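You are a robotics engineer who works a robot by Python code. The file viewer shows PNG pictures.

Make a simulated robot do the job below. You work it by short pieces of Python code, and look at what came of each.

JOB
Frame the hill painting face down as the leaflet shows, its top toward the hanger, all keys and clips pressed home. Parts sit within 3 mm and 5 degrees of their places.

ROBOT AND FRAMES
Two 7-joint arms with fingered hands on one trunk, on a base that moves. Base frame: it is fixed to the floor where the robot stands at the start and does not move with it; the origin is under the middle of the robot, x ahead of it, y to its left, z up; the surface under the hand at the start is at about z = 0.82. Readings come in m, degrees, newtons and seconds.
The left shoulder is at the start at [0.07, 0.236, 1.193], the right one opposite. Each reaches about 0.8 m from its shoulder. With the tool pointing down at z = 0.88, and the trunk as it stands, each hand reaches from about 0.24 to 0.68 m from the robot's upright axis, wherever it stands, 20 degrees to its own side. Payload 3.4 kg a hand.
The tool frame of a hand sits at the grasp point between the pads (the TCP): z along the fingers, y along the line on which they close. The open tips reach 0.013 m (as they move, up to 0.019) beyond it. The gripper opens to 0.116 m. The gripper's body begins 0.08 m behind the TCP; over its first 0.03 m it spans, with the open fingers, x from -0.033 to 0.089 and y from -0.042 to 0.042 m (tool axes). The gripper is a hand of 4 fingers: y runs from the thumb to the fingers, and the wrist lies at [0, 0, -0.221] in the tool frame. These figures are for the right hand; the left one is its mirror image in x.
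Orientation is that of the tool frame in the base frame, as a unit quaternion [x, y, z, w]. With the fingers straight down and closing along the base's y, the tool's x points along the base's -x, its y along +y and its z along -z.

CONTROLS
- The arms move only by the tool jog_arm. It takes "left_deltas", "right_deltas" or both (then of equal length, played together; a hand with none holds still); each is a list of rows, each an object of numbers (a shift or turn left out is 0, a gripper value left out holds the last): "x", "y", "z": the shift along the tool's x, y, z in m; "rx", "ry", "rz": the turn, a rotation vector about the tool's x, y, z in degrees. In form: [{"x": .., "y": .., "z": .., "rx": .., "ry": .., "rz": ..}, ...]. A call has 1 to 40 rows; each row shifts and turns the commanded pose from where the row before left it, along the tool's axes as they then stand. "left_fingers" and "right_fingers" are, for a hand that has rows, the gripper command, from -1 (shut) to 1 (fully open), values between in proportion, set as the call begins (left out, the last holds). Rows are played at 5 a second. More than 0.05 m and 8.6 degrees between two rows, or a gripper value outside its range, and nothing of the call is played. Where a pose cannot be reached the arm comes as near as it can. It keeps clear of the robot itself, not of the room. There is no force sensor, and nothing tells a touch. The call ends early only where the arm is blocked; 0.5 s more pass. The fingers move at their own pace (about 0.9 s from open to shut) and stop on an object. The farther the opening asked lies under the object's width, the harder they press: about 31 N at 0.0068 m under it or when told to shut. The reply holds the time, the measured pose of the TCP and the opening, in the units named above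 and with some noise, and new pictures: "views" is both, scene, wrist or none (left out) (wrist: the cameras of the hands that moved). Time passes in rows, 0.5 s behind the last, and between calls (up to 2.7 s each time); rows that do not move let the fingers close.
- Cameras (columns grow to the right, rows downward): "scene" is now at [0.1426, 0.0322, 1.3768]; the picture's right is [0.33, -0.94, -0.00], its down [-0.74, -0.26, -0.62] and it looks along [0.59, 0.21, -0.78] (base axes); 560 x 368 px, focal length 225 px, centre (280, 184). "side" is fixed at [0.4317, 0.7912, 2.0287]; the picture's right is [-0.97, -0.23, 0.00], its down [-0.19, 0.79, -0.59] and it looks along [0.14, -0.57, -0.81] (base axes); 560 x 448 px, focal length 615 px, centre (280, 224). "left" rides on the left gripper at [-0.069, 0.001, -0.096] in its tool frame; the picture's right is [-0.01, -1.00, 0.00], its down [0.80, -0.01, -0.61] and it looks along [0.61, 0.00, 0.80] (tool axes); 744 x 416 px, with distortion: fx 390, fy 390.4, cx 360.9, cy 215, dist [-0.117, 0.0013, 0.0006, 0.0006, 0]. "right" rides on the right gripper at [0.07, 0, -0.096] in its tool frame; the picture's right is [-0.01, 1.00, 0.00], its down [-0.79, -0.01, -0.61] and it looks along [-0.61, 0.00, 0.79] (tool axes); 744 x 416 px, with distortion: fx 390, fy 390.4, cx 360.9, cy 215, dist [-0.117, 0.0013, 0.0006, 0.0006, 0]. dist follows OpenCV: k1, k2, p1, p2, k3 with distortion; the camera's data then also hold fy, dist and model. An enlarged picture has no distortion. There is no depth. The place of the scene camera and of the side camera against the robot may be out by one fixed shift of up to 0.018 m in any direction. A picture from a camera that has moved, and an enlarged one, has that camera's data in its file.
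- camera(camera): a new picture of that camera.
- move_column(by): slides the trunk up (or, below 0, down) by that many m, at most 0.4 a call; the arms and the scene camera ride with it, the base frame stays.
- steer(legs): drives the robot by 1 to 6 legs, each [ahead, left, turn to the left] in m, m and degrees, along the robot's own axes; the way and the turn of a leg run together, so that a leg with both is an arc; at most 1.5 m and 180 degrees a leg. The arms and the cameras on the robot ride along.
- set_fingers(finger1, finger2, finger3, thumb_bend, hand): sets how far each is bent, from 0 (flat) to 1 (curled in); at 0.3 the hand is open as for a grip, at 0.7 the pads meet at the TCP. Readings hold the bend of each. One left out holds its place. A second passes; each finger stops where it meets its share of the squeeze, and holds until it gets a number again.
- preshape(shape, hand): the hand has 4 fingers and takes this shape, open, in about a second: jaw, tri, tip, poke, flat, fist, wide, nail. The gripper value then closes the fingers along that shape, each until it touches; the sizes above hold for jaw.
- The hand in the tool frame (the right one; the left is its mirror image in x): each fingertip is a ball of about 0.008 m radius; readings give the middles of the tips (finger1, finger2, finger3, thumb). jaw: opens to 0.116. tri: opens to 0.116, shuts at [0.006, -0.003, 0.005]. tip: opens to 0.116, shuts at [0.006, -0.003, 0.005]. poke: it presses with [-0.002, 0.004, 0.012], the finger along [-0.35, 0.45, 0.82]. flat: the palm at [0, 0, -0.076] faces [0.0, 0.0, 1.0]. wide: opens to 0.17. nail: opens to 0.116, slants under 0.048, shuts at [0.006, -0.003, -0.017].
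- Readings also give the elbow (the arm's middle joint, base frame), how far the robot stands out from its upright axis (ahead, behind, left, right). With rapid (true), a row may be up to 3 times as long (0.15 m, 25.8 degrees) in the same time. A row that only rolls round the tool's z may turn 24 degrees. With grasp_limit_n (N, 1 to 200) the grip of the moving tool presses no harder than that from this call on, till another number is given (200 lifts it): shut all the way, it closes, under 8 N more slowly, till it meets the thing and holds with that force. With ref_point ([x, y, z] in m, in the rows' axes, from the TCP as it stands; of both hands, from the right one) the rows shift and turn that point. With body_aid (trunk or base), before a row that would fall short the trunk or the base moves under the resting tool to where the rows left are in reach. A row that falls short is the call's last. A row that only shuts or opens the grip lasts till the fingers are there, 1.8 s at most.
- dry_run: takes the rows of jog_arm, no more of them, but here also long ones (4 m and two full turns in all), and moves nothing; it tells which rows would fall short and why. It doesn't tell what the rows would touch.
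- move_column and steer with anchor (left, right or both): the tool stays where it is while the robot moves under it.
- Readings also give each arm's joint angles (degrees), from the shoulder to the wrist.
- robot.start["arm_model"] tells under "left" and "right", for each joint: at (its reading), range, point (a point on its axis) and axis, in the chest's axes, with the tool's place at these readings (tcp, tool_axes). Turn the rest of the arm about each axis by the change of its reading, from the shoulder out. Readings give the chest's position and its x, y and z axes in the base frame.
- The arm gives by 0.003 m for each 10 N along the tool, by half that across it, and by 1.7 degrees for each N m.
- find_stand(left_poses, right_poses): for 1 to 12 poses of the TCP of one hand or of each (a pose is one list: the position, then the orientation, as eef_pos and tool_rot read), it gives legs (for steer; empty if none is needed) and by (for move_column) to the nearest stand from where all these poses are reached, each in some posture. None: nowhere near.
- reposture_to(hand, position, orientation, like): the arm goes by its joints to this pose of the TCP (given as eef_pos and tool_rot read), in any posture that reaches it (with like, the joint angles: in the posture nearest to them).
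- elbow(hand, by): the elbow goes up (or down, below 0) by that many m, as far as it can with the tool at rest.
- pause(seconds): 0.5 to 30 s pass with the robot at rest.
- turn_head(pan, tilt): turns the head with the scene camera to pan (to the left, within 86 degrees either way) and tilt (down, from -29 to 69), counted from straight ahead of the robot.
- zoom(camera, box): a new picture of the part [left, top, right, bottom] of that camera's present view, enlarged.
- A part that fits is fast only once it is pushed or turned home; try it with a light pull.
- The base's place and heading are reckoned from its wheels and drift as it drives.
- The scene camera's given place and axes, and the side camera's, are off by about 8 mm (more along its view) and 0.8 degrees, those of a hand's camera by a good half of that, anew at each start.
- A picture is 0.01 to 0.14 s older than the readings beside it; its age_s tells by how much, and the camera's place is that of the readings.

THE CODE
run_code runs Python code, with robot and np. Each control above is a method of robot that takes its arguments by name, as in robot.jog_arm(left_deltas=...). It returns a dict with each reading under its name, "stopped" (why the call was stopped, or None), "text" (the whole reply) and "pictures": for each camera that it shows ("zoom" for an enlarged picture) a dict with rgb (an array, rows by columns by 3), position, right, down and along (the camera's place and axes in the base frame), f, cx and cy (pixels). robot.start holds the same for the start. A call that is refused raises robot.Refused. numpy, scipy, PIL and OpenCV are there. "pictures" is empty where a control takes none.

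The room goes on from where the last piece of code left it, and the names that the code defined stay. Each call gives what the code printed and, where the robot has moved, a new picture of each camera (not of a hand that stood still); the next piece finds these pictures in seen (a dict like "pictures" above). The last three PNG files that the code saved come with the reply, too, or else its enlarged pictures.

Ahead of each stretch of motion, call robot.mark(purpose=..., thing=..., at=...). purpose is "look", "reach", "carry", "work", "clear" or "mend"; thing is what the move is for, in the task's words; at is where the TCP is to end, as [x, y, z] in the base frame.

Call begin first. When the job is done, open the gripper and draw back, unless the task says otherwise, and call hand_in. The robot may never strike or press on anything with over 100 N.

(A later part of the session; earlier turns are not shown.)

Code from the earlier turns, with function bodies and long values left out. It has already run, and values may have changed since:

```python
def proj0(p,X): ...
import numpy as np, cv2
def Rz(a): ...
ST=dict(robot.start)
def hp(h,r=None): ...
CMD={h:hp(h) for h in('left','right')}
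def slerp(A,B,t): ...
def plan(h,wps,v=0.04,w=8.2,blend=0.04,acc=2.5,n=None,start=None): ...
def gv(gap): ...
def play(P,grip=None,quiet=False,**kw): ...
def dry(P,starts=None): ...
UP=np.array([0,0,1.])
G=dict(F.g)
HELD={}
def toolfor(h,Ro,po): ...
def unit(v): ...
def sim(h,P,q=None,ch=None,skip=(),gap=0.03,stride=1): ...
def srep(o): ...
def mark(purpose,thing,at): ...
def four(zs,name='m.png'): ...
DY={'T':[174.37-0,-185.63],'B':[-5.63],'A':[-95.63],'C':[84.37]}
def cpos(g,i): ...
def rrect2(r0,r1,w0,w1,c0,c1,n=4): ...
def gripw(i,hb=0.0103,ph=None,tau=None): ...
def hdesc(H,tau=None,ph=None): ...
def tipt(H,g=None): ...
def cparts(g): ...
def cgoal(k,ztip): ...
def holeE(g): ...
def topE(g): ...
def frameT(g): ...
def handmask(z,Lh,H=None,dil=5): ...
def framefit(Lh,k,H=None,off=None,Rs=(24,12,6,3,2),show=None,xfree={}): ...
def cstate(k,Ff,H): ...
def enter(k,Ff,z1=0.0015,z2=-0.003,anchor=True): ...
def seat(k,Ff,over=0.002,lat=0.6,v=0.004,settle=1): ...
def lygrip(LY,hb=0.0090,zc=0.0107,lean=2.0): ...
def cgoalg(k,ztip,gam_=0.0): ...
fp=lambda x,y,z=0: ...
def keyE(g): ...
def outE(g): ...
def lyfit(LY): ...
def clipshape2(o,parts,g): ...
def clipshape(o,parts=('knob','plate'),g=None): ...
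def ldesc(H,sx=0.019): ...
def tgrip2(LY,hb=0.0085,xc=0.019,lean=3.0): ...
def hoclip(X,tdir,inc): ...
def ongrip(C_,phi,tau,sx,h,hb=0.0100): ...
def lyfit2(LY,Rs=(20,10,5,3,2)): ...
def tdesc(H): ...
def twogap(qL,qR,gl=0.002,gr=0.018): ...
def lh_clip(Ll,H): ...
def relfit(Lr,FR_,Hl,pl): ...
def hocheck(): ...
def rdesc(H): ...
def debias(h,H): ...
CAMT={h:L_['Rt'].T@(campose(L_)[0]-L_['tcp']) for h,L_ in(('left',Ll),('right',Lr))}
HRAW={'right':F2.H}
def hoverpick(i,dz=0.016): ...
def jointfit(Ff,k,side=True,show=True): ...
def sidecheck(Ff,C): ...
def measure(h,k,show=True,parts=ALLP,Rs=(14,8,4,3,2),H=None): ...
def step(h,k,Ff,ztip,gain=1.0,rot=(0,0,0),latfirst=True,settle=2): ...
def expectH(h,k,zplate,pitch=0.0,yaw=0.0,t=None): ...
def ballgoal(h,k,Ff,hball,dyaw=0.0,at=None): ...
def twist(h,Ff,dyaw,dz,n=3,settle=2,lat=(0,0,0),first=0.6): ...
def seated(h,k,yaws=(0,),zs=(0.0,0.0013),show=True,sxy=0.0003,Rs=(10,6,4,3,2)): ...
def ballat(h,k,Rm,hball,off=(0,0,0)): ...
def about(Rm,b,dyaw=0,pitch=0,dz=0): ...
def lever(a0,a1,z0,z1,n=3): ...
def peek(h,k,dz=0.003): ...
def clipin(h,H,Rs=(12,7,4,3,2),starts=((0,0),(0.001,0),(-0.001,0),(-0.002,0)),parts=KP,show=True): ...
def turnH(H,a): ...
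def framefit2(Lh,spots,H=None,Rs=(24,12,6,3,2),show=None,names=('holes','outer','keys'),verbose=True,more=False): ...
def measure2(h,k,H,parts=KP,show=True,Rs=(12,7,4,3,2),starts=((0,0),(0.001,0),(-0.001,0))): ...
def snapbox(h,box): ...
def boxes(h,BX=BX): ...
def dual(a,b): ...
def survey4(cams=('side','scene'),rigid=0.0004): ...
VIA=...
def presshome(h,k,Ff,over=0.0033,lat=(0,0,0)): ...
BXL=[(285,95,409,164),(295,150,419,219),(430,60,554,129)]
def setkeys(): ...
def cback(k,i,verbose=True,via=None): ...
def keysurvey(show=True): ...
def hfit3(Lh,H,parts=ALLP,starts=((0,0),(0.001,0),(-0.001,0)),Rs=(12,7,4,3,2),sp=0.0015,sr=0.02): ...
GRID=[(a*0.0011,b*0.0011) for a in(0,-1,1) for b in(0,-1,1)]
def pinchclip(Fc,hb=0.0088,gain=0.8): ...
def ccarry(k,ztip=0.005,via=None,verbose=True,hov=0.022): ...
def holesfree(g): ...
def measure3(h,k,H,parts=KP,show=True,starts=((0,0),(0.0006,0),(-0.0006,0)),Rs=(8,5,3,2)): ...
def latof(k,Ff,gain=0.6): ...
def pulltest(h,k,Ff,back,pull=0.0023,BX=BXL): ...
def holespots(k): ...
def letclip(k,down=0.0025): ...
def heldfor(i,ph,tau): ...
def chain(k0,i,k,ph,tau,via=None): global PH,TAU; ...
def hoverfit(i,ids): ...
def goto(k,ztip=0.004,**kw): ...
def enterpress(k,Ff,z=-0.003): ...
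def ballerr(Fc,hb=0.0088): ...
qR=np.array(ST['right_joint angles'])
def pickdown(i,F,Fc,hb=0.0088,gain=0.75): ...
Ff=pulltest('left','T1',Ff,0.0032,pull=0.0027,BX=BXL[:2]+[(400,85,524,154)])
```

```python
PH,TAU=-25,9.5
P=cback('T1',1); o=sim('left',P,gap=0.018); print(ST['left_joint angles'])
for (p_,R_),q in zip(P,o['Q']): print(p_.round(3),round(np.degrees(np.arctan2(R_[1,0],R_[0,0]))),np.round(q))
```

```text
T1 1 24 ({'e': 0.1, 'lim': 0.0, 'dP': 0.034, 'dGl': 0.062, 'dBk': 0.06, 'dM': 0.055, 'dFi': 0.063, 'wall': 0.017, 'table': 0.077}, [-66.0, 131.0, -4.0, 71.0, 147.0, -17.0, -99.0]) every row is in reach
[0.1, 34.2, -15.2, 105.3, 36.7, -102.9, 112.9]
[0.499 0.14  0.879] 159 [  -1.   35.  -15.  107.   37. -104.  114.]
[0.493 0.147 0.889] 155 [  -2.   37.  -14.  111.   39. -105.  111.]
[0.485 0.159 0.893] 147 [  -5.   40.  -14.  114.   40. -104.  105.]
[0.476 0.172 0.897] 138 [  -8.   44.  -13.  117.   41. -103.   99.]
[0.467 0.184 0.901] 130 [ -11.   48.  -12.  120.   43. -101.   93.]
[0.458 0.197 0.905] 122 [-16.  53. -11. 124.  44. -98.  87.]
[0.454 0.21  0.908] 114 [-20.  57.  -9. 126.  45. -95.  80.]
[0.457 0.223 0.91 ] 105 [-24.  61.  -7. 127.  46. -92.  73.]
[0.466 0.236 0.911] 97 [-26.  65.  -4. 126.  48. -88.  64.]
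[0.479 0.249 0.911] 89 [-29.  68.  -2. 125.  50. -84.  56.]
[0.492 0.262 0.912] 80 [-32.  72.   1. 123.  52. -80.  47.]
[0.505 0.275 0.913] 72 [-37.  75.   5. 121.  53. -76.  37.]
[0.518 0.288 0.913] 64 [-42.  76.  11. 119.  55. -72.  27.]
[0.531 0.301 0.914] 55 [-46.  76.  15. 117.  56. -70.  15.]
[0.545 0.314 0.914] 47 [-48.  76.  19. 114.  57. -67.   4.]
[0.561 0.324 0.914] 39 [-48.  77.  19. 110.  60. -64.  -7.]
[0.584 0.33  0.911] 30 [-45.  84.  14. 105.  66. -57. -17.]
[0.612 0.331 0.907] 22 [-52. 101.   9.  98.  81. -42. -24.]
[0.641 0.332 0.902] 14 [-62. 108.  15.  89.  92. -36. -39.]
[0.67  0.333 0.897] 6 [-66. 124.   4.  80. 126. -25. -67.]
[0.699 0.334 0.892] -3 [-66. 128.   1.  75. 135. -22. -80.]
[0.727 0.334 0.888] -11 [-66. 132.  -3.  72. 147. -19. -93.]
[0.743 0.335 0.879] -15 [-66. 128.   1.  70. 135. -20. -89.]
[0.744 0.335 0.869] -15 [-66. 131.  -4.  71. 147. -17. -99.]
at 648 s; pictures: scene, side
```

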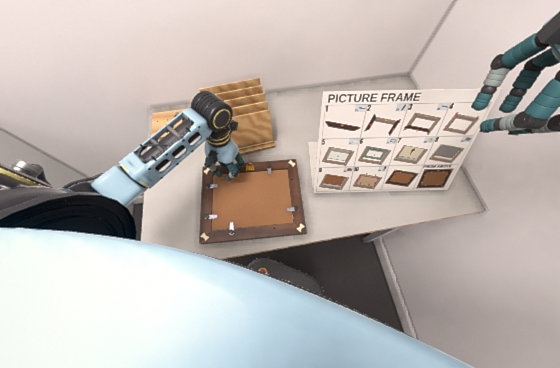

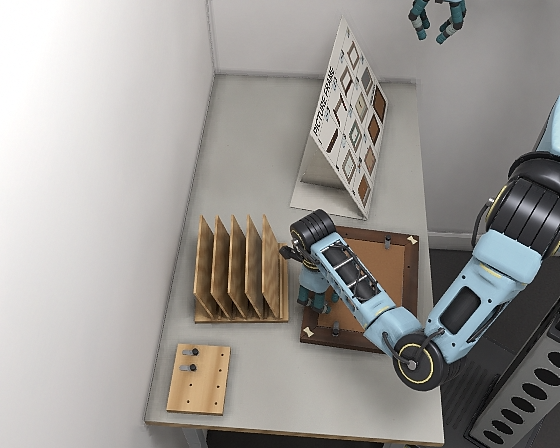

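```python
def fine(P,n=3,start=None):
    out=[]; a=start or CMD['left']
    for b in P:
        out+=[(a[0]+(b[0]-a[0])*t,slerp(a[1],b[1],t)) for t in np.linspace(0,1,n+1)[1:]]; a=b
    return out
for via in (None,[((0.465,0.205,0.895),0.3),((0.57,0.31,0.895),0.72)],[((0.47,0.19,0.89),0.36),((0.565,0.30,0.892),0.8)],[((0.475,0.20,0.89),0.4),((0.56,0.295,0.892),0.75)]):
    P=cback('T1',1,verbose=False,via=via); o=sim('left',P,gap=0.018); o2=sim('left',fine(P),gap=0.018)
    print(len(P),srep(o),'max j2',round(np.array(o['Q'])[:,1].max()),'| fine',srep(o2)[1],round(np.array(o2['Q'])[:,1].max()),dry({'left':P})[:40])
```

```text
24 ({'e': 0.1, 'lim': 0.0, 'dP': 0.034, 'dGl': 0.062, 'dBk': 0.06, 'dM': 0.055, 'dFi': 0.063, 'wall': 0.017, 'table': 0.077}, [-66.0, 131.0, -4.0, 71.0, 147.0, -17.0, -99.0]) max j2 132 | fine [-66.0, 128.0, 1.0, 69.0, 130.0, -19.0, -87.0] 131 every row is in reach
24 ({'e': 0.0, 'lim': 9.89, 'dP': 0.034, 'dGl': 0.05, 'dBk': 0.051, 'dM': 0.045, 'dFi': 0.042, 'wall': 0.017, 'table': 0.068}, [36.0, 49.0, -29.0, 42.0, 60.0, -66.0, -105.0]) max j2 82 | fine [36.0, 49.0, -29.0, 42.0, 60.0, -66.0, -105.0] 82 every row is in reach
24 ({'e': 0.0, 'lim': 9.87, 'dP': 0.034, 'dGl': 0.047, 'dBk': 0.045, 'dM': 0.042, 'dFi': 0.041, 'wall': 0.017, 'table': 0.068}, [36.0, 49.0, -29.0, 42.0, 60.0, -66.0, -104.0]) max j2 85 | fine [36.0, 49.0, -30.0, 42.0, 61.0, -66.0, -104.0] 85 every row is in reach
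24 ({'e': 0.0, 'lim': 9.889, 'dP': 0.034, 'dGl': 0.045, 'dBk': 0.043, 'dM': 0.041, 'dFi': 0.04, 'wall': 0.017, 'table': 0.068}, [36.0, 49.0, -30.0, 42.0, 61.0, -66.0, -104.0]) max j2 83 | fine [36.0, 49.0, -30.0, 42.0, 61.0, -66.0, -104.0] 83 every row is in reach
at 648 s; pictures: scene, side
```

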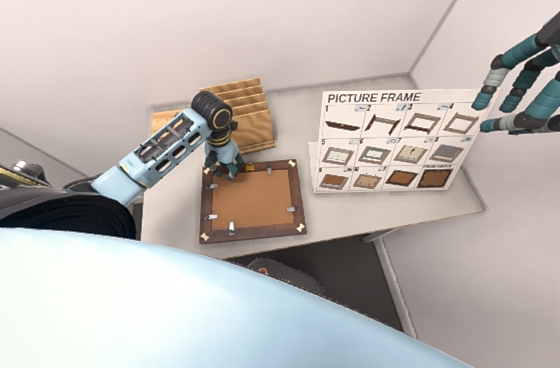

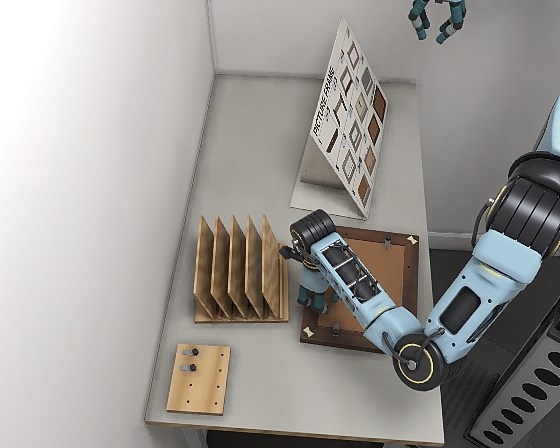

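```python
res=[]; rng=np.random.default_rng(0)
for it in range(60):
    via=[((rng.uniform(0.465,0.51),rng.uniform(0.17,0.26),rng.uniform(0.885,0.895)),rng.uniform(0.2,0.5)),((rng.uniform(0.54,0.61),rng.uniform(0.28,0.32),0.888),rng.uniform(0.55,0.9))]
    P=cback('T1',1,verbose=False,via=via); o=sim('left',P,gap=0.018); cl=min(o[k] for k in('dP','dGl','dBk','dM','dFi'))
    if cl>=0.029 and o['e']<1e-3: res.append((np.array(o['Q'])[:,1].max(),cl,len(P),via))
res.sort(key=lambda r:r[0])
for r in res[:5]: print(round(r[0]),round(r[1],3),r[2],[(np.round(x,3),round(t,2)) for x,t in r[3]])
```

```text
67 0.03 24 [(array([0.489, 0.21 , 0.894]), 0.21), (array([0.591, 0.305, 0.888]), 0.56)]
69 0.032 24 [(array([0.485, 0.242, 0.887]), 0.22), (array([0.568, 0.288, 0.888]), 0.58)]
70 0.033 24 [(array([0.488, 0.238, 0.894]), 0.34), (array([0.6  , 0.308, 0.888]), 0.65)]
71 0.034 24 [(array([0.505, 0.244, 0.89 ]), 0.27), (array([0.596, 0.317, 0.888]), 0.64)]
71 0.031 24 [(array([0.471, 0.235, 0.888]), 0.26), (array([0.6  , 0.303, 0.888]), 0.72)]
at 648 s; pictures: none, as the robot has not moved
```

```python
CMD['left']=(CMD['left'][0]+np.array([0.0005,-0.0005,0.0003]),CMD['left'][1])
P=cback('T1',1,via=[((0.493,0.238,0.892),0.28),((0.596,0.314,0.889),0.63)]); o=sim('left',P,gap=0.018); print(np.array(o['Q'])[:,1].max())
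if np.array(o['Q'])[:,1].max()<75 and o['dP']>0.027:
    mark('reach','seventh clip',gripw(1,hb=0.0088)[0])
    play({'left':P+[P[-1]]},{'left':gv(0.018)},quiet=True); print(ST['left_fingertips'],ST['time_s'],ST['left_joint angles'])
    F,Fc=hoverfit(1,[1,0])
```

```text
T1 1 24 ({'e': 0.0, 'lim': 10.043, 'dP': 0.034, 'dGl': 0.046, 'dBk': 0.046, 'dM': 0.047, 'dFi': 0.042, 'wall': 0.017, 'table': 0.068}, [36.0, 49.0, -30.0, 42.0, 60.0, -66.0, -104.0]) every row is in reach
70.15617236659101
[[-0.0187, 0.0173, 0.0044], [0.0182, 0.017, 0.0045], [0.0187, -0.0172, 0.0036], [-0.0196, -0.0159, 0.0038]] 654.3 [36.3, 48.8, -29.5, 42.2, 60.2, -66.1, -104.5]
true-cmd [-1.55  2.17  5.89] [ 0.03 -0.25 -0.26] true-read [-5.12  1.17  4.26] ball-knob x,y,h [-2.04 -1.75 30.62] [(90, 0.47), (26, 0.98)]
ball in clip [ 0.09  1.39 28.86] raw [ 0.09  1.39 28.86] clip rpy in world [-1.   1.9  9.2] [132, 116, 104, 93, 92, 84, 81, 70, 60]
err from hover place [-0.29  1.54  4.04]
at 654 s; pictures: scene, left, side, t.png, m.png
```

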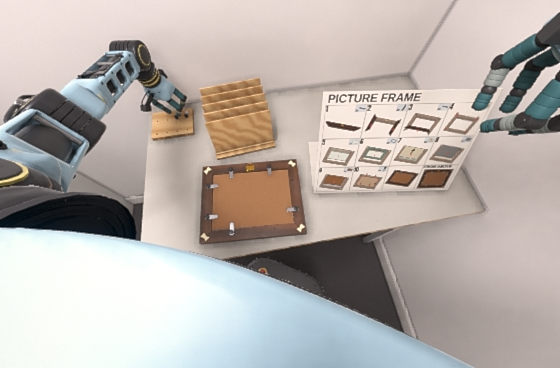

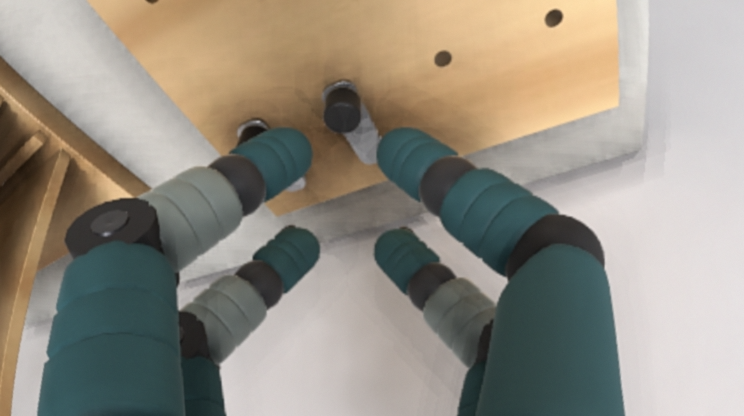

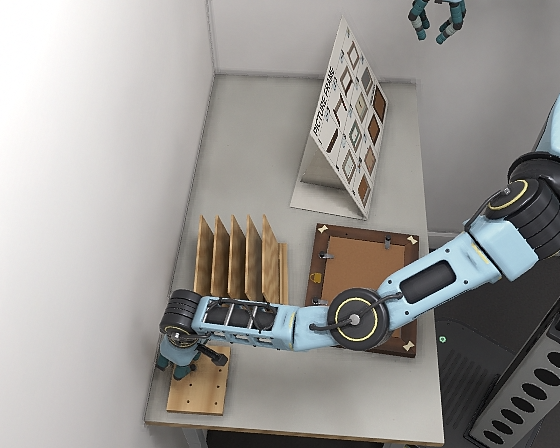

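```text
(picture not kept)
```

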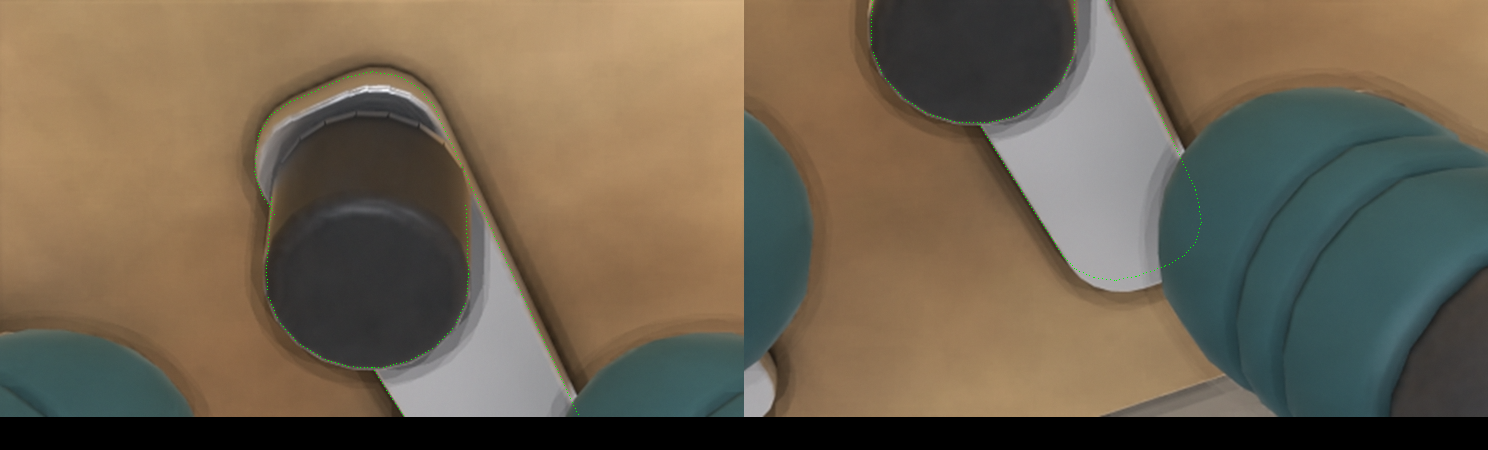

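```python
def clipdeep(h,H,depths=(0,-0.0015,-0.003,-0.0045,0.0015),Rs=(10,6,4,3,2),show=True):
    u=unit(H[1]-CAMT[h]); out=[clipin(h,(H[0],H[1]+u*d),starts=GRID[:1]+GRID[1:4]+GRID[6:7],Rs=Rs,show=False) for d in depths]; out.sort(key=lambda f:-f.sc); F_=out[0]
    if show: four([np.array(F_.draw(z_,['H'],scale=1)) for z_ in(F_.z,F_.z2)])
    return F_
R_,p_=cpos(G,1); Fc=clipdeep('left',(CMD['left'][1].T@R_,Fc.H[1])); print('err',(ballerr(Fc,0.0248)*1000).round(2),'read-cmd',((hp('left')[0]-CMD['left'][0])*1000).round(2))
```

```text
ball in clip [ 2.6   0.29 25.91] raw [ 2.6   0.29 25.91] clip rpy in world [-0.9  0.2  9.7] [178, 164, 164, 129, 59]
ball in clip [ 2.63  0.26 25.86] raw [ 2.63  0.26 25.86] clip rpy in world [-0.9  0.2  9.7] [180, 163, 163, 107, 93]
ball in clip [ 2.63  0.24 25.84] raw [ 2.63  0.24 25.84] clip rpy in world [-0.9  0.3  9.7] [179, 163, 163, 106, 96]
ball in clip [ 2.72  0.15 25.69] raw [ 2.72  0.15 25.69] clip rpy in world [-1.   0.2  9.7] [178, 169, 164, 125, 84]
ball in clip [ 2.61  0.29 25.92] raw [ 2.61  0.29 25.92] clip rpy in world [-0.8  0.2  9.7] [175, 164, 136, 126, 58]
err [2.26 0.79 1.04] read-cmd [3.58 1.   1.63]
at 654 s; pictures: t.png, m.png
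```

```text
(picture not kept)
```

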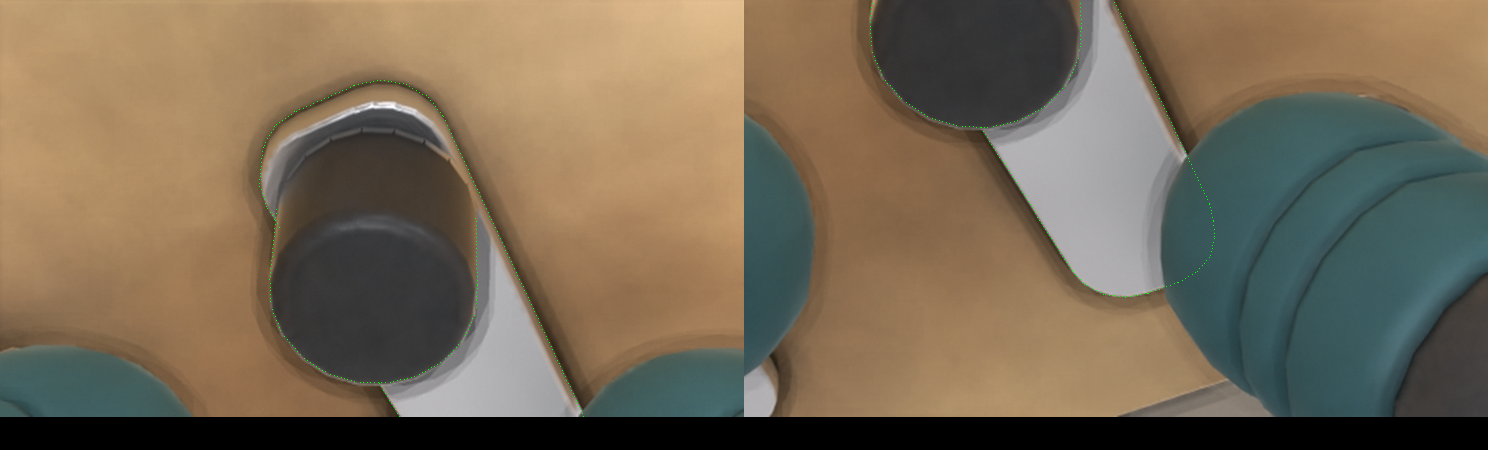

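```python
def pickdown2(Fc,hb=0.0088,gain=0.8):
    pl,Rl=CMD['left']; e0=ballerr(Fc,hb+0.016); e=e0+np.array([-0.0005,0.0003,0.0012]); d=-e*gain-UP*0.016; mark('reach','next clip',pl+d)
    P=[(pl+d*[min(1,2*t),min(1,2*t),t],Rl) for t in (0.3,0.65,0.9,1.0)]
    play({'left':P},quiet=True); Fc=clipin('left',(Fc.H[0],Fc.H[1]-Rl.T@(-e0-UP*0.016)),starts=GRID,Rs=(12,8,5,3,2),show=False); print('err',(ballerr(Fc,hb)*1000).round(2)); return Fc
Fc=pickdown2(Fc)
if Fc.sc>150: Fc=pinchclip(Fc)
else: four([np.array(Fc.draw(z_,['H'],scale=1)) for z_ in(Fc.z,Fc.z2)])
```

```text
ball in clip [ 0.28 -0.23  8.71] raw [ 0.28 -0.23  8.71] clip rpy in world [-0.5 -0.1  9.9] [170, 169, 169, 167, 107, 93, 71, 71, 64]
err [ 0.03 -0.1  -0.09]
corr [-0.02  0.08  0.07]
[[-0.0193, 0.0118, 0.004], [0.0192, 0.01, 0.0032], [0.0192, -0.0103, 0.0027], [-0.0194, -0.0132, 0.0049]] 656.8
ball in clip [-0.2  -0.24  8.7 ] raw [-0.2  -0.24  8.7 ] clip rpy in world [-0.3 -0.  10.5] [119, 117, 117, 116, 104, 104, 69, 54, 47]
at 657 s; pictures: scene, left, side, t.png, m.png
```

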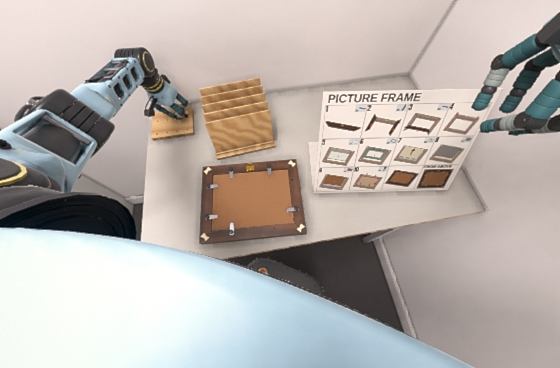

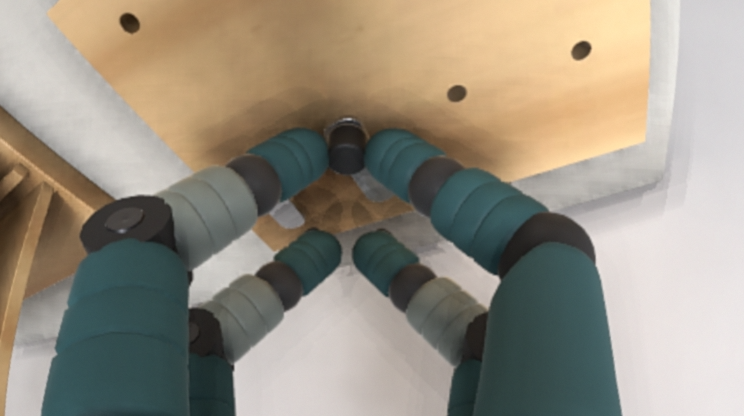

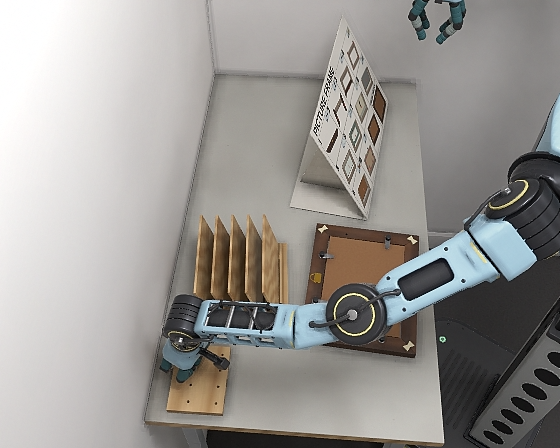

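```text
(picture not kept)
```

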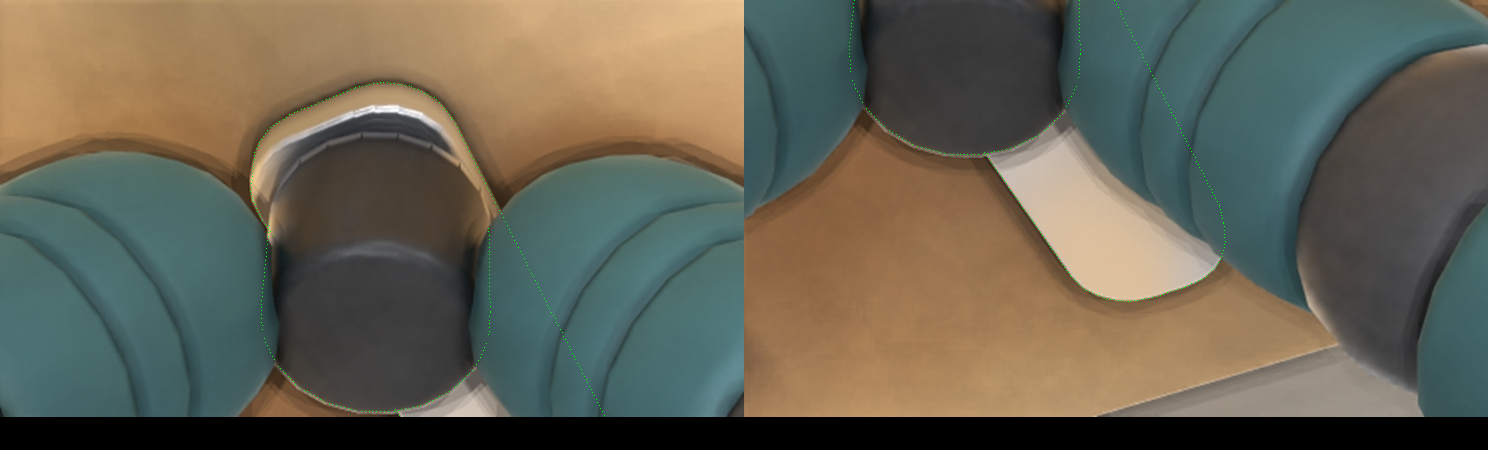

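```python
q=CMD['left']; play({'left':[q,q]},{'left':-1},quiet=True,grasp_limit_n=7); print(ST['left_fingertips'],ST['time_s'])
Fc=clipin('left',Fc.H,starts=GRID); HELD['left']=Fc.Hd; HRAW['left']=Fc.H
VIA['C1']=[((0.56,0.31,0.895),0.3),((0.475,0.17,0.90),0.65)]
P=ccarry('C1',0.0045); o=sim('left',P,gap=0.008); print(np.array(o['Q'])[:,1].max())
Px=P+[(P[-1][0]-UP*0.017+np.array([0.002,-0.003,0]),P[-1][1])]; o=sim('left',Px,gap=0.018); print(srep(o),dry({'left':Px}),twogap(np.array(o['Q'][-1]),qR))
```

```text
[[-0.0193, 0.0118, 0.004], [0.0185, 0.0078, 0.0028], [0.0191, -0.0076, 0.0032], [-0.0194, -0.0132, 0.0049]] 657.8
ball in clip [-0.31 -0.24  9.07] raw [-0.31 -0.24  9.07] clip rpy in world [-0.2 -0.1 10.3] [125, 125, 124, 108, 106, 105, 72, 67, 50]
C1 18 ({'e': 0.0, 'lim': 6.138, 'leaf': 0.029, 'dP': 0.043, 'dGl': 0.054, 'dBk': 0.052, 'dM': 0.048, 'dFi': 0.044, 'wall': 0.02, 'table': 0.055}, [19.0, 13.0, -43.0, 93.0, 16.0, -105.0, 43.0]) every row is in reach lowest tip off the ends 0.8555
94.35149964666942
({'e': 0.0, 'lim': 6.138, 'leaf': 0.021, 'dP': 0.041, 'dGl': 0.052, 'dBk': 0.05, 'dM': 0.047, 'dFi': 0.042, 'wall': 0.019, 'table': 0.052}, [20.0, 12.0, -44.0, 89.0, 15.0, -102.0, 43.0]) every row is in reach (np.float64(0.215), (np.int64(9), np.int64(15)))
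at 658 s; pictures: scene, left, side, t.png, m.png
```

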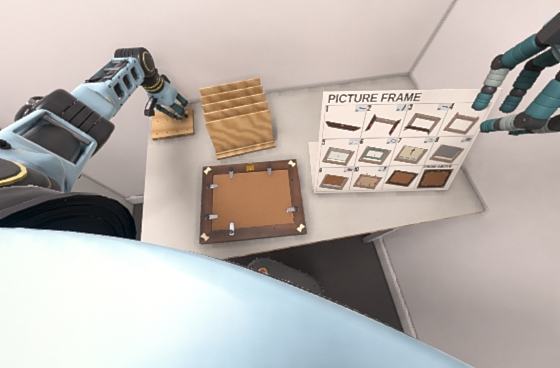

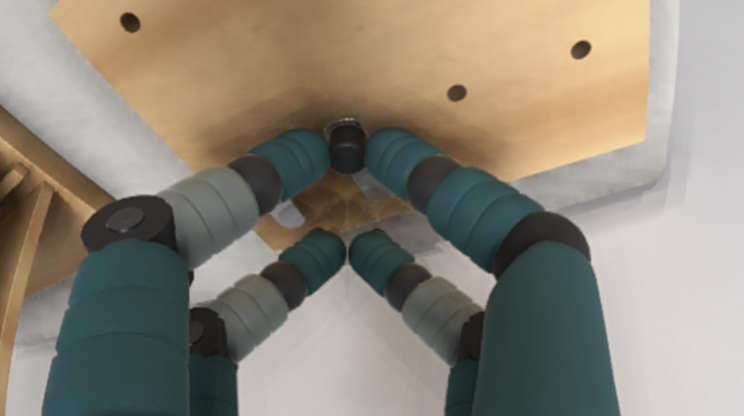

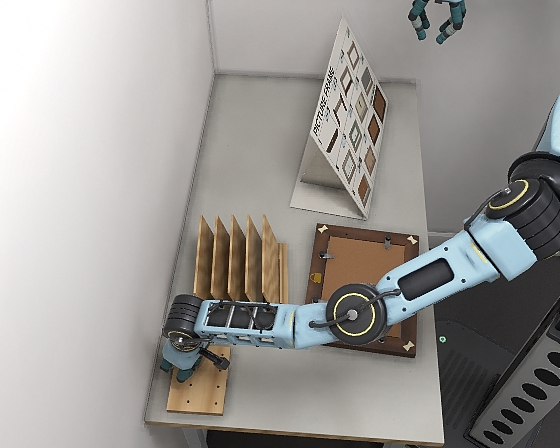

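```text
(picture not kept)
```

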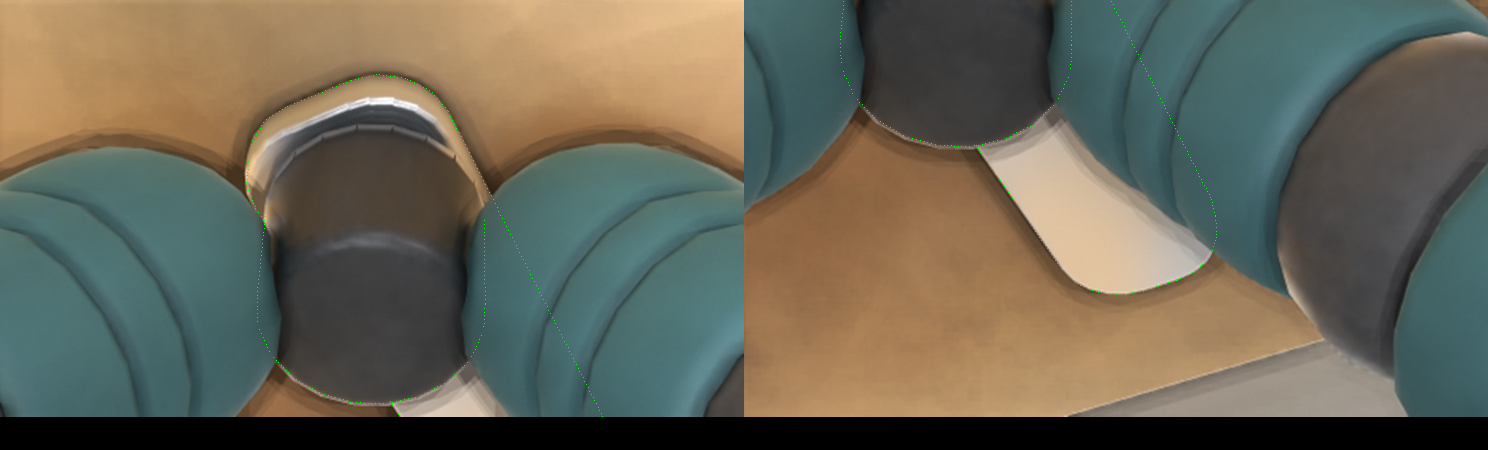

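```python
import inspect
print(CMD['left'][0].round(4), ST['left_joint angles'], ST['left_fingertips'])
def mkcarry(k,via,ztip=0.0045,hov=0.022):
    p,Rm=CMD['left']; w=toolfor('left',*cgoal(k,ztip)); dy=DY[k[0]][0]
    def rot(t): return Rz(np.radians(dy)*t)@slerp(Rm,Rz(-np.radians(dy))@w[1],t)
    p1=p+UP*0.016
    W=[(p1+UP*0.012,Rm,0.012)]+[(np.array(x),rot(t)) for x,t in via]+[(w[0]+UP*hov,w[1],0.018),w]
    return [(p+UP*0.005,Rm),(p1,Rm)]+plan('left',W,v=0.045,w=8.4,blend=0.05,start=(p1,Rm))
P=mkcarry('C1',VIA['C1']); o=sim('left',P,gap=0.008); print(len(P),srep(o)); print(o['Q'].round(0)); print(DY, P[-1][0].round(4))
print({k:round(float(v),3) for k,v in o.items() if k!='Q'})
```

```text
[0.7421 0.3339 0.8516] [37.4, 46.3, -29.9, 37.2, 59.7, -63.6, -106.9] [[-0.0193, 0.0118, 0.004], [0.0185, 0.0078, 0.0028], [0.0191, -0.0076, 0.0032], [-0.0194, -0.0132, 0.0049]]
18 ({'e': 0.0, 'lim': 6.138, 'leaf': 0.029, 'dP': 0.043, 'dGl': 0.054, 'dBk': 0.052, 'dM': 0.048, 'dFi': 0.044, 'wall': 0.02, 'table': 0.055}, [19.0, 13.0, -43.0, 93.0, 16.0, -105.0, 43.0])
[[  36.   47.  -30.   40.   60.  -64. -105.]
 [  35.   49.  -29.   43.   60.  -66. -104.]
 [  34.   50.  -29.   46.   61.  -67. -102.]
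 [  24.   56.  -27.   60.   62.  -67.  -91.]
 [  11.   64.  -23.   76.   65.  -65.  -76.]
 [  -3.   73.  -19.   90.   66.  -60.  -60.]
 [ -19.   85.  -16.  102.   68.  -51.  -41.]
 [ -26.   94.  -17.  112.   63.  -45.  -19.]
 [ -25.   87.  -15.  119.   54.  -56.   -5.]
 [ -19.   74.  -16.  124.   46.  -71.    3.]
 [ -13.   64.  -21.  127.   39.  -82.   12.]
 [  -5.   53.  -28.  126.   32.  -93.   19.]
 [   3.   42.  -33.  121.   28. -100.   25.]
 [   9.   33.  -37.  115.   24. -105.   30.]
 [  14.   24.  -40.  108.   20. -108.   36.]
 [  18.   16.  -42.  100.   17. -109.   41.]
 [  20.   13.  -43.   94.   16. -107.   43.]
 [  19.   13.  -43.   93.   16. -105.   43.]]
{'T': [174.37, -185.63], 'B': [-5.63], 'A': [-95.63], 'C': [84.37]} [ 0.4894 -0.0436  0.8709]
{'e': 0.0, 'self': 0.136, 'lim': 6.138, 'leaf': 0.029, 'leafback': 0.124, 'dP': 0.043, 'dGl': 0.054, 'dBk': 0.052, 'dM': 0.048, 'dFi': 0.044, 'wall': 0.02, 'wallR': 0.466, 'table': 0.055}
at 658 s; pictures: none, as the robot has not moved
```

```python
rng=np.random.default_rng(3)
def score(k,via):
    P=mkcarry(k,via); o=sim('left',P,gap=0.008)
    j2=o['Q'][:,1].max(); clr=min(o[x] for x in('dP','dGl','dBk','dM','dFi')); L=sum(np.linalg.norm(P[i+1][0]-P[i][0]) for i in range(len(P)-1))
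    pen=max(0,0.03-clr)*3000+max(0,0.022-o['leaf'])*3000+o['e']*1e4+max(0,5-o['lim'])*3+max(0,0.06-o['self'])*1000
    return max(j2,74)+pen+len(P)*0.5+L*20,j2,clr,o['leaf'],len(P),L
import time; t0=time.time()
best=(score('C1',VIA['C1']),VIA['C1']); print(best)
while time.time()-t0<40:
    v=best[1]; s=rng.choice([0.3,1.0])
    via=[(tuple(np.clip(np.array(x)+rng.normal(0,1,3)*[0.025,0.03,0.005]*s,[0.3,-0.1,0.889],[0.72,0.4,0.92]).round(3)),float(np.clip(t+rng.normal()*0.1*s,0.05,0.98).round(2))) for x,t in v]
    if via[1][1]<via[0][1]: continue
    try: sc=score('C1',via)
    except Exception as e: continue
    if sc[0]<best[0][0]: best=(sc,via)
print(best)
```

```text
((np.float64(115.96620313631543), np.float64(94.35149964666942), np.float64(0.04261959453597945), np.float64(0.029289210941198032), 18, np.float64(0.5867091315874711)), [((0.56, 0.31, 0.895), 0.3), ((0.475, 0.17, 0.9), 0.65)])
((np.float64(99.13458763821151), np.float64(75.93605894311118), np.float64(0.03071108240238207), np.float64(0.029289211423954117), 20, np.float64(0.6219547987427201)), [((np.float64(0.66), np.float64(0.338), np.float64(0.889)), 0.3), ((np.float64(0.418), np.float64(0.176), np.float64(0.89)), 0.91)])
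at 658 s; pictures: none, as the robot has not moved
```

```python
via=[((0.655,0.337,0.89),0.3),((0.42,0.176,0.891),0.9)]
print(score('C1',via)); P=mkcarry('C1',via); o=sim('left',P,gap=0.008); print(srep(o)); print(o['Q'].round(0))
print(np.array([np.r_[p,(p+R_@tipt(HELD['left']))] for p,R_ in P]).round(3))
print(dry({'left':P}))
Fc=clipin('left',HRAW['left'],starts=GRID)
```

```text
(np.float64(100.09259047840538), np.float64(76.71055688987832), np.float64(0.03160027218046832), np.float64(0.029289210002895846), 20, np.float64(0.6203994068845851))
({'e': 0.0, 'lim': 6.613, 'leaf': 0.029, 'dP': 0.032, 'dGl': 0.04, 'dBk': 0.051, 'dM': 0.054, 'dFi': 0.044, 'wall': 0.02, 'table': 0.055}, [21.0, 15.0, -46.0, 93.0, 19.0, -104.0, 46.0])
[[  36.   47.  -30.   40.   60.  -64. -105.]
 [  35.   49.  -29.   43.   60.  -66. -104.]
 [  34.   50.  -29.   46.   61.  -67. -102.]
 [  27.   55.  -27.   56.   62.  -68.  -92.]
 [  18.   60.  -25.   68.   63.  -67.  -78.]
 [   8.   65.  -22.   78.   63.  -65.  -63.]
 [  -1.   71.  -19.   89.   63.  -63.  -46.]
 [  -9.   75.  -18.   99.   60.  -62.  -28.]
 [ -14.   77.  -17.  108.   56.  -64.  -11.]
 [ -17.   76.  -17.  116.   51.  -67.    5.]
 [ -19.   73.  -18.  123.   45.  -73.   18.]
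 [ -19.   68.  -20.  128.   39.  -80.   30.]
 [ -16.   60.  -25.  132.   33.  -88.   39.]
 [  -7.   50.  -31.  129.   28.  -97.   42.]
 [   1.   41.  -36.  123.   26. -103.   43.]
 [   8.   32.  -40.  116.   24. -106.   43.]
 [  14.   25.  -43.  109.   22. -108.   44.]
 [  20.   18.  -44.  100.   20. -108.   46.]
 [  22.   15.  -46.   94.   19. -106.   46.]
 [  21.   15.  -46.   93.   19. -104.   46.]]
[[ 0.742  0.334  0.857  0.725  0.339  0.83 ]
 [ 0.742  0.334  0.868  0.725  0.339  0.841]
 [ 0.742  0.334  0.876  0.725  0.339  0.85 ]
 [ 0.725  0.335  0.882  0.708  0.338  0.855]
 [ 0.699  0.335  0.885  0.682  0.337  0.859]
 [ 0.671  0.335  0.888  0.654  0.333  0.862]
 [ 0.64   0.325  0.89   0.623  0.321  0.864]
 [ 0.605  0.303  0.89   0.588  0.297  0.864]
 [ 0.57   0.278  0.89   0.554  0.27   0.864]
 [ 0.534  0.254  0.891  0.52   0.244  0.864]
 [ 0.499  0.23   0.891  0.486  0.218  0.864]
 [ 0.464  0.206  0.891  0.452  0.192  0.865]
 [ 0.434  0.176  0.891  0.424  0.161  0.865]
 [ 0.433  0.134  0.891  0.425  0.119  0.865]
 [ 0.446  0.093  0.892  0.438  0.078  0.865]
 [ 0.459  0.053  0.892  0.451  0.037  0.866]
 [ 0.472  0.012  0.892  0.465 -0.004  0.866]
 [ 0.484 -0.027  0.893  0.477 -0.043  0.867]
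 [ 0.489 -0.044  0.879  0.483 -0.06   0.853]
 [ 0.489 -0.044  0.871  0.483 -0.06   0.845]]
every row is in reach
Traceback (most recent call last):
  File "code488", line 6, in <module>
    Fc=clipin('left',HRAW['left'],starts=GRID)
  File "code405", line 2, in clipin
    Lh=look(h); F=hfit3(Lh,H,parts=parts,Rs=Rs,starts=starts); Hd=debias(h,F.H); Rm=Lh['Rt']
                  ~~~~~^^^^^^^^^^^^^^^^^^^^^^^^^^^^^^^^^^^^^^
  File "code438", line 7, in hfit3
    F=Fit(gg,{'Hrx':sr,'Hry':sr,'Hrz':sr,'Hpx':sp,'Hpy':sp,'Hpz':sp},ob,[(z,['H']) for z in zs],prior=dict(Hpx=p0[0],Hpy=p0[1],Hpz=p0[2])); F.run(Rs,step=5); F.sc=score(F); Ro,po=pose6(F.g,'H')
                                                                                                                                                                   ~~~~~^^^
TypeError: score() missing 1 required positional argument: 'via'
at 658 s; pictures: scene, side, t.png
```

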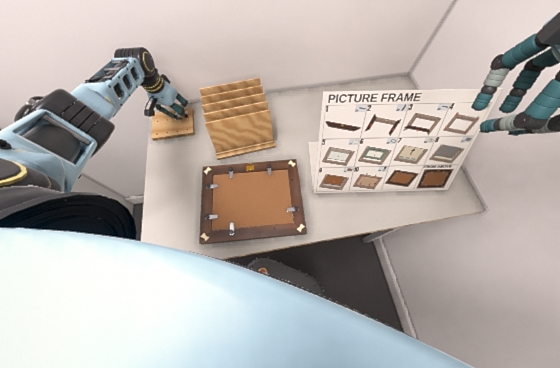

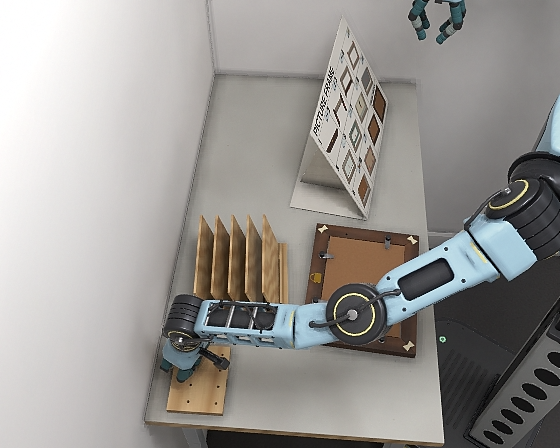

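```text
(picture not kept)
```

```python
import linecache,re
pathscore=score
hits=[]
for fn,v in list(linecache.cache.items()):
    if fn.startswith('code') and len(v)>2:
        src=''.join(v[2])
        for m in re.finditer(r'^def score\(',src,flags=re.M):
            hits.append((fn,src[m.start():m.start()+700]))
for h in hits: print(h[0]); print(h[1]); print('-----')
# other names I just assigned
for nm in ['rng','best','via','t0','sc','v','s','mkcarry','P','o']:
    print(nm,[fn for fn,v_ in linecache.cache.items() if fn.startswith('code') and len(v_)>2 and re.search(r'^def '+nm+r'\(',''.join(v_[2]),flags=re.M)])
```

```text
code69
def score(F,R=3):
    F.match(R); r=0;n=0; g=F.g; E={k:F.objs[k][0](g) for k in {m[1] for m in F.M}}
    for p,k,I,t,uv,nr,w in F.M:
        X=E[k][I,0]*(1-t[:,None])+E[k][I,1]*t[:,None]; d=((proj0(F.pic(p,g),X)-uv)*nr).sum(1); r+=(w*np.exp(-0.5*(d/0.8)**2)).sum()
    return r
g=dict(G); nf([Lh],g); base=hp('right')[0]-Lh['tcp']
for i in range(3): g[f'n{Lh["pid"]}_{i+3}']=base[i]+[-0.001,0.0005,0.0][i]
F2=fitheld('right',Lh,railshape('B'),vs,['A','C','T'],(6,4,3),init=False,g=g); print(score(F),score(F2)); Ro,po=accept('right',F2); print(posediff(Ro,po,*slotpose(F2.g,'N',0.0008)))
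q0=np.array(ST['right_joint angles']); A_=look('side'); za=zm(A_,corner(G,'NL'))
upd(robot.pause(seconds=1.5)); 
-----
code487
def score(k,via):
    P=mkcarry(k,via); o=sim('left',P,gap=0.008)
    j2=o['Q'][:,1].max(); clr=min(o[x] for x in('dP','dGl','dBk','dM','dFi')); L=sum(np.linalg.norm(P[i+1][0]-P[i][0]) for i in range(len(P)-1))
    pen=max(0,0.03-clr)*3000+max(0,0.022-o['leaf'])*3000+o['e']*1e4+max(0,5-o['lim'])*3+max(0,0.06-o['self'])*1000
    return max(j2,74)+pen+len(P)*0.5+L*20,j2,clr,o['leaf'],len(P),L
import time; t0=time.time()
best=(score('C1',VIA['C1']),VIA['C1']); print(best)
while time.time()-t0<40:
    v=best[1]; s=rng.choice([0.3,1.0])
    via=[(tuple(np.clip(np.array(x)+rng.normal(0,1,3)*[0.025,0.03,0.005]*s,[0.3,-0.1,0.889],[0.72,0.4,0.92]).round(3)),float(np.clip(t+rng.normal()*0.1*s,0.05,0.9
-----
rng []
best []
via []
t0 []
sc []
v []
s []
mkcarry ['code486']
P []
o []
at 658 s; pictures: none, as the robot has not moved
```

```python
def score(F,R=3):
    F.match(R); r=0;n=0; g=F.g; E={k:F.objs[k][0](g) for k in {m[1] for m in F.M}}
    for p,k,I,t,uv,nr,w in F.M:
        X=E[k][I,0]*(1-t[:,None])+E[k][I,1]*t[:,None]; d=((proj0(F.pic(p,g),X)-uv)*nr).sum(1); r+=(w*np.exp(-0.5*(d/0.8)**2)).sum()
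    return r
VIA['C1']=via
Fc=clipin('left',HRAW['left'],starts=GRID); print(Fc.sc)
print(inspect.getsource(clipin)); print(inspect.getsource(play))
```

```text
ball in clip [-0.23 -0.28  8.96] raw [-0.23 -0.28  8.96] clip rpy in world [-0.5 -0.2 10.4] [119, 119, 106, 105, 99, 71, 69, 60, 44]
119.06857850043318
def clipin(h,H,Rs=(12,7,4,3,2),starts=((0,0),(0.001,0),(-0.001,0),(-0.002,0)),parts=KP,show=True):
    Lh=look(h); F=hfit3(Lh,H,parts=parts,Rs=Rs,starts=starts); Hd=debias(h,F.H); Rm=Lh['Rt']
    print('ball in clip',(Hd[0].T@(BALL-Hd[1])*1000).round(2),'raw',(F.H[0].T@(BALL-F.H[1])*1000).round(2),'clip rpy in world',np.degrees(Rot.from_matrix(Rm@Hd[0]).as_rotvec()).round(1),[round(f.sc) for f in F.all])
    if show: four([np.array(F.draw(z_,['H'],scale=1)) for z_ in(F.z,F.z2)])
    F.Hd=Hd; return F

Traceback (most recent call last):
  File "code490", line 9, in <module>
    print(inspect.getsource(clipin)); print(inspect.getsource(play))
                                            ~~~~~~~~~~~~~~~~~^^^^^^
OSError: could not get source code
at 658 s; pictures: t.png, m.png
```

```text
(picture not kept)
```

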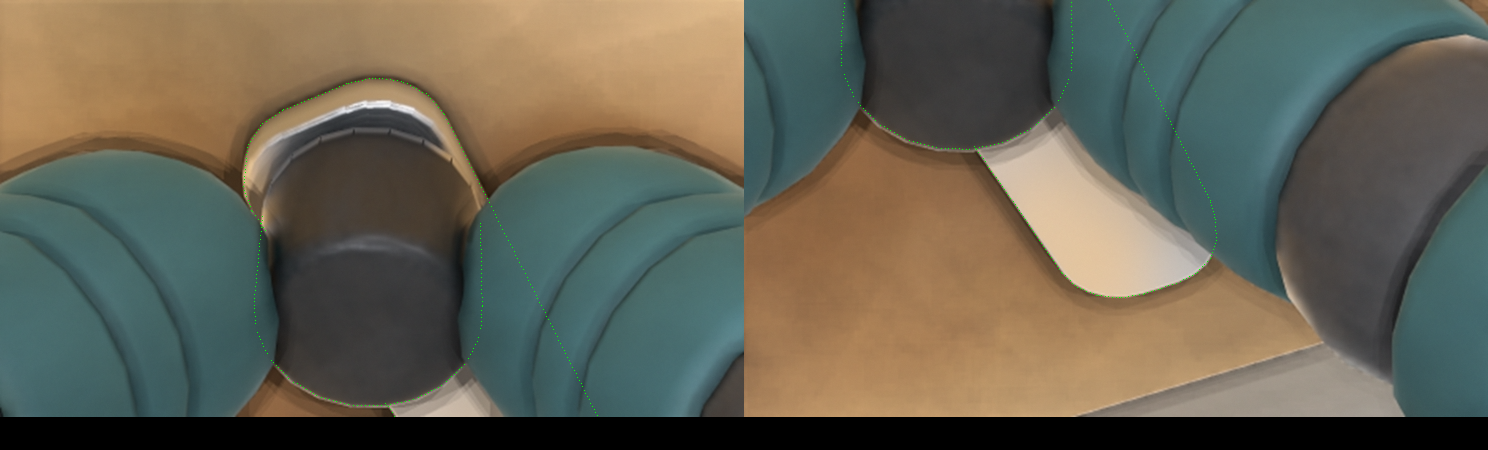

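```python
p,Rm=CMD['left']
mark('carry','next clip to its hole in the frame',toolfor('left',*cgoal('C1',0.0045))[0])
play({'left':[(p,Rm),(p+UP*0.001,Rm),(p+UP*0.003,Rm)]},{'left':-1},quiet=True,grasp_limit_n=8)
print(ST['left_fingertips'],ST['time_s'],ST.get('stopped'))
Fc=clipin('left',HRAW['left'],starts=GRID)
```

```text
[[-0.0193, 0.0118, 0.004], [0.0179, 0.0077, 0.0031], [0.0195, -0.0068, 0.0032], [-0.019, -0.0113, 0.0053]] 658.8 None
ball in clip [-0.21 -0.05  9.56] raw [-0.21 -0.05  9.56] clip rpy in world [-0.5  0.3 10.5] [114, 114, 109, 100, 100, 65, 63, 53, 51]
at 659 s; pictures: scene, side, t.png, m.png
```

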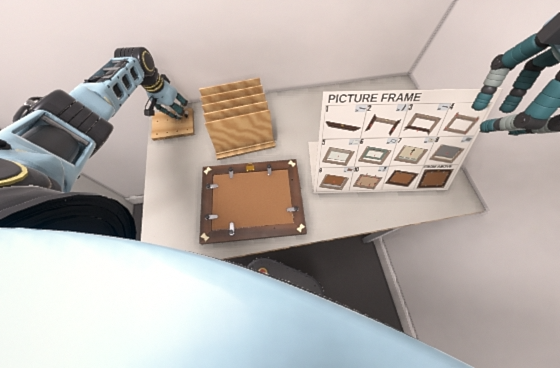

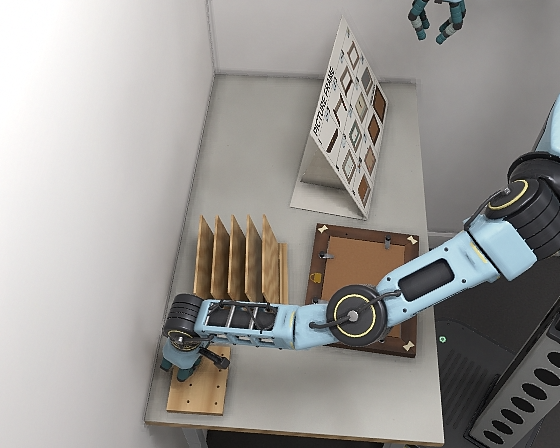

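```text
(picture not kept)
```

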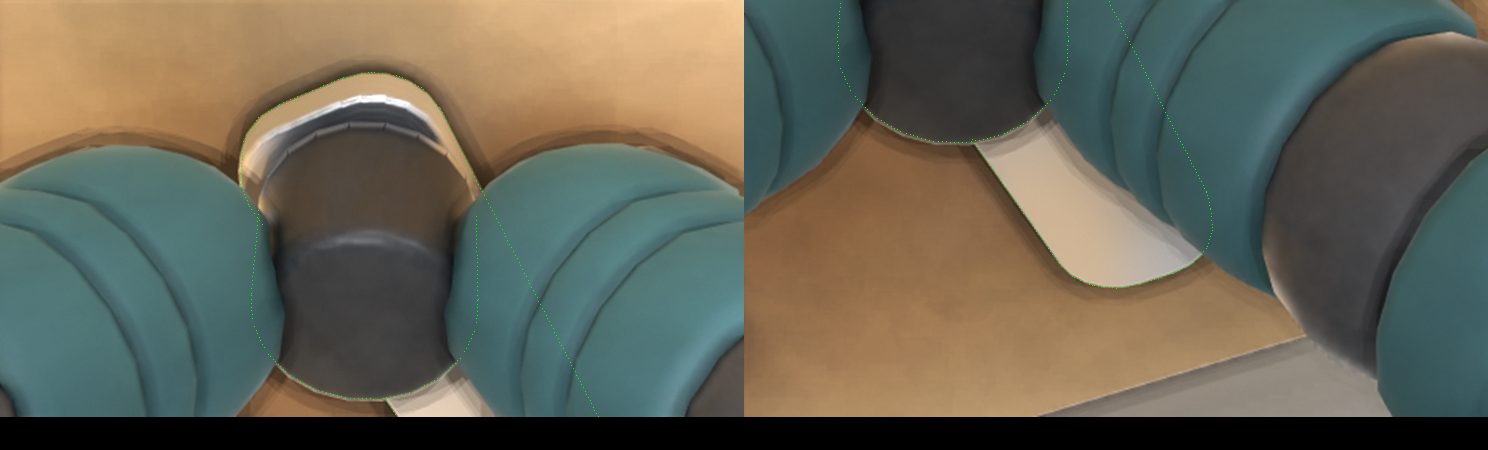

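```python
HELD['left']=Fc.Hd; HRAW['left']=Fc.H
k='C1'
Ff=goto(k,0.0045)
```

```text
C1 20 ({'e': 0.0, 'lim': 6.147, 'leaf': 0.029, 'dP': 0.031, 'dGl': 0.04, 'dBk': 0.051, 'dM': 0.054, 'dFi': 0.044, 'wall': 0.02, 'table': 0.058}, [22.0, 14.0, -46.0, 92.0, 19.0, -105.0, 45.0]) every row is in reach lowest tip off the ends 0.8574
[[-0.0192, 0.011, 0.0036], [0.0179, 0.0077, 0.0031], [0.0195, -0.0068, 0.0032], [-0.0188, -0.0123, 0.0036]] 664.1 None
left true-cmd [-0.69  0.75 -2.32] [-0.16  0.05  0.16] true-read [-2.41 -1.8   0.25] [-0.11  0.08 -0.05]  sc [342, 342, 342, 342, 342, 341, 219, 212, 188, 180]
  tip (in,side,up) [0.74 0.9  2.08] plate [ 0.88  0.89 11.15] rpy [0.11 0.85 0.77] | ball in clip [-0.47 -0.33  9.71] fit [113, 113, 113, 113, 113, 57, 44, 40, 39]
at 664 s; pictures: scene, left, side, t.png, m.png
```

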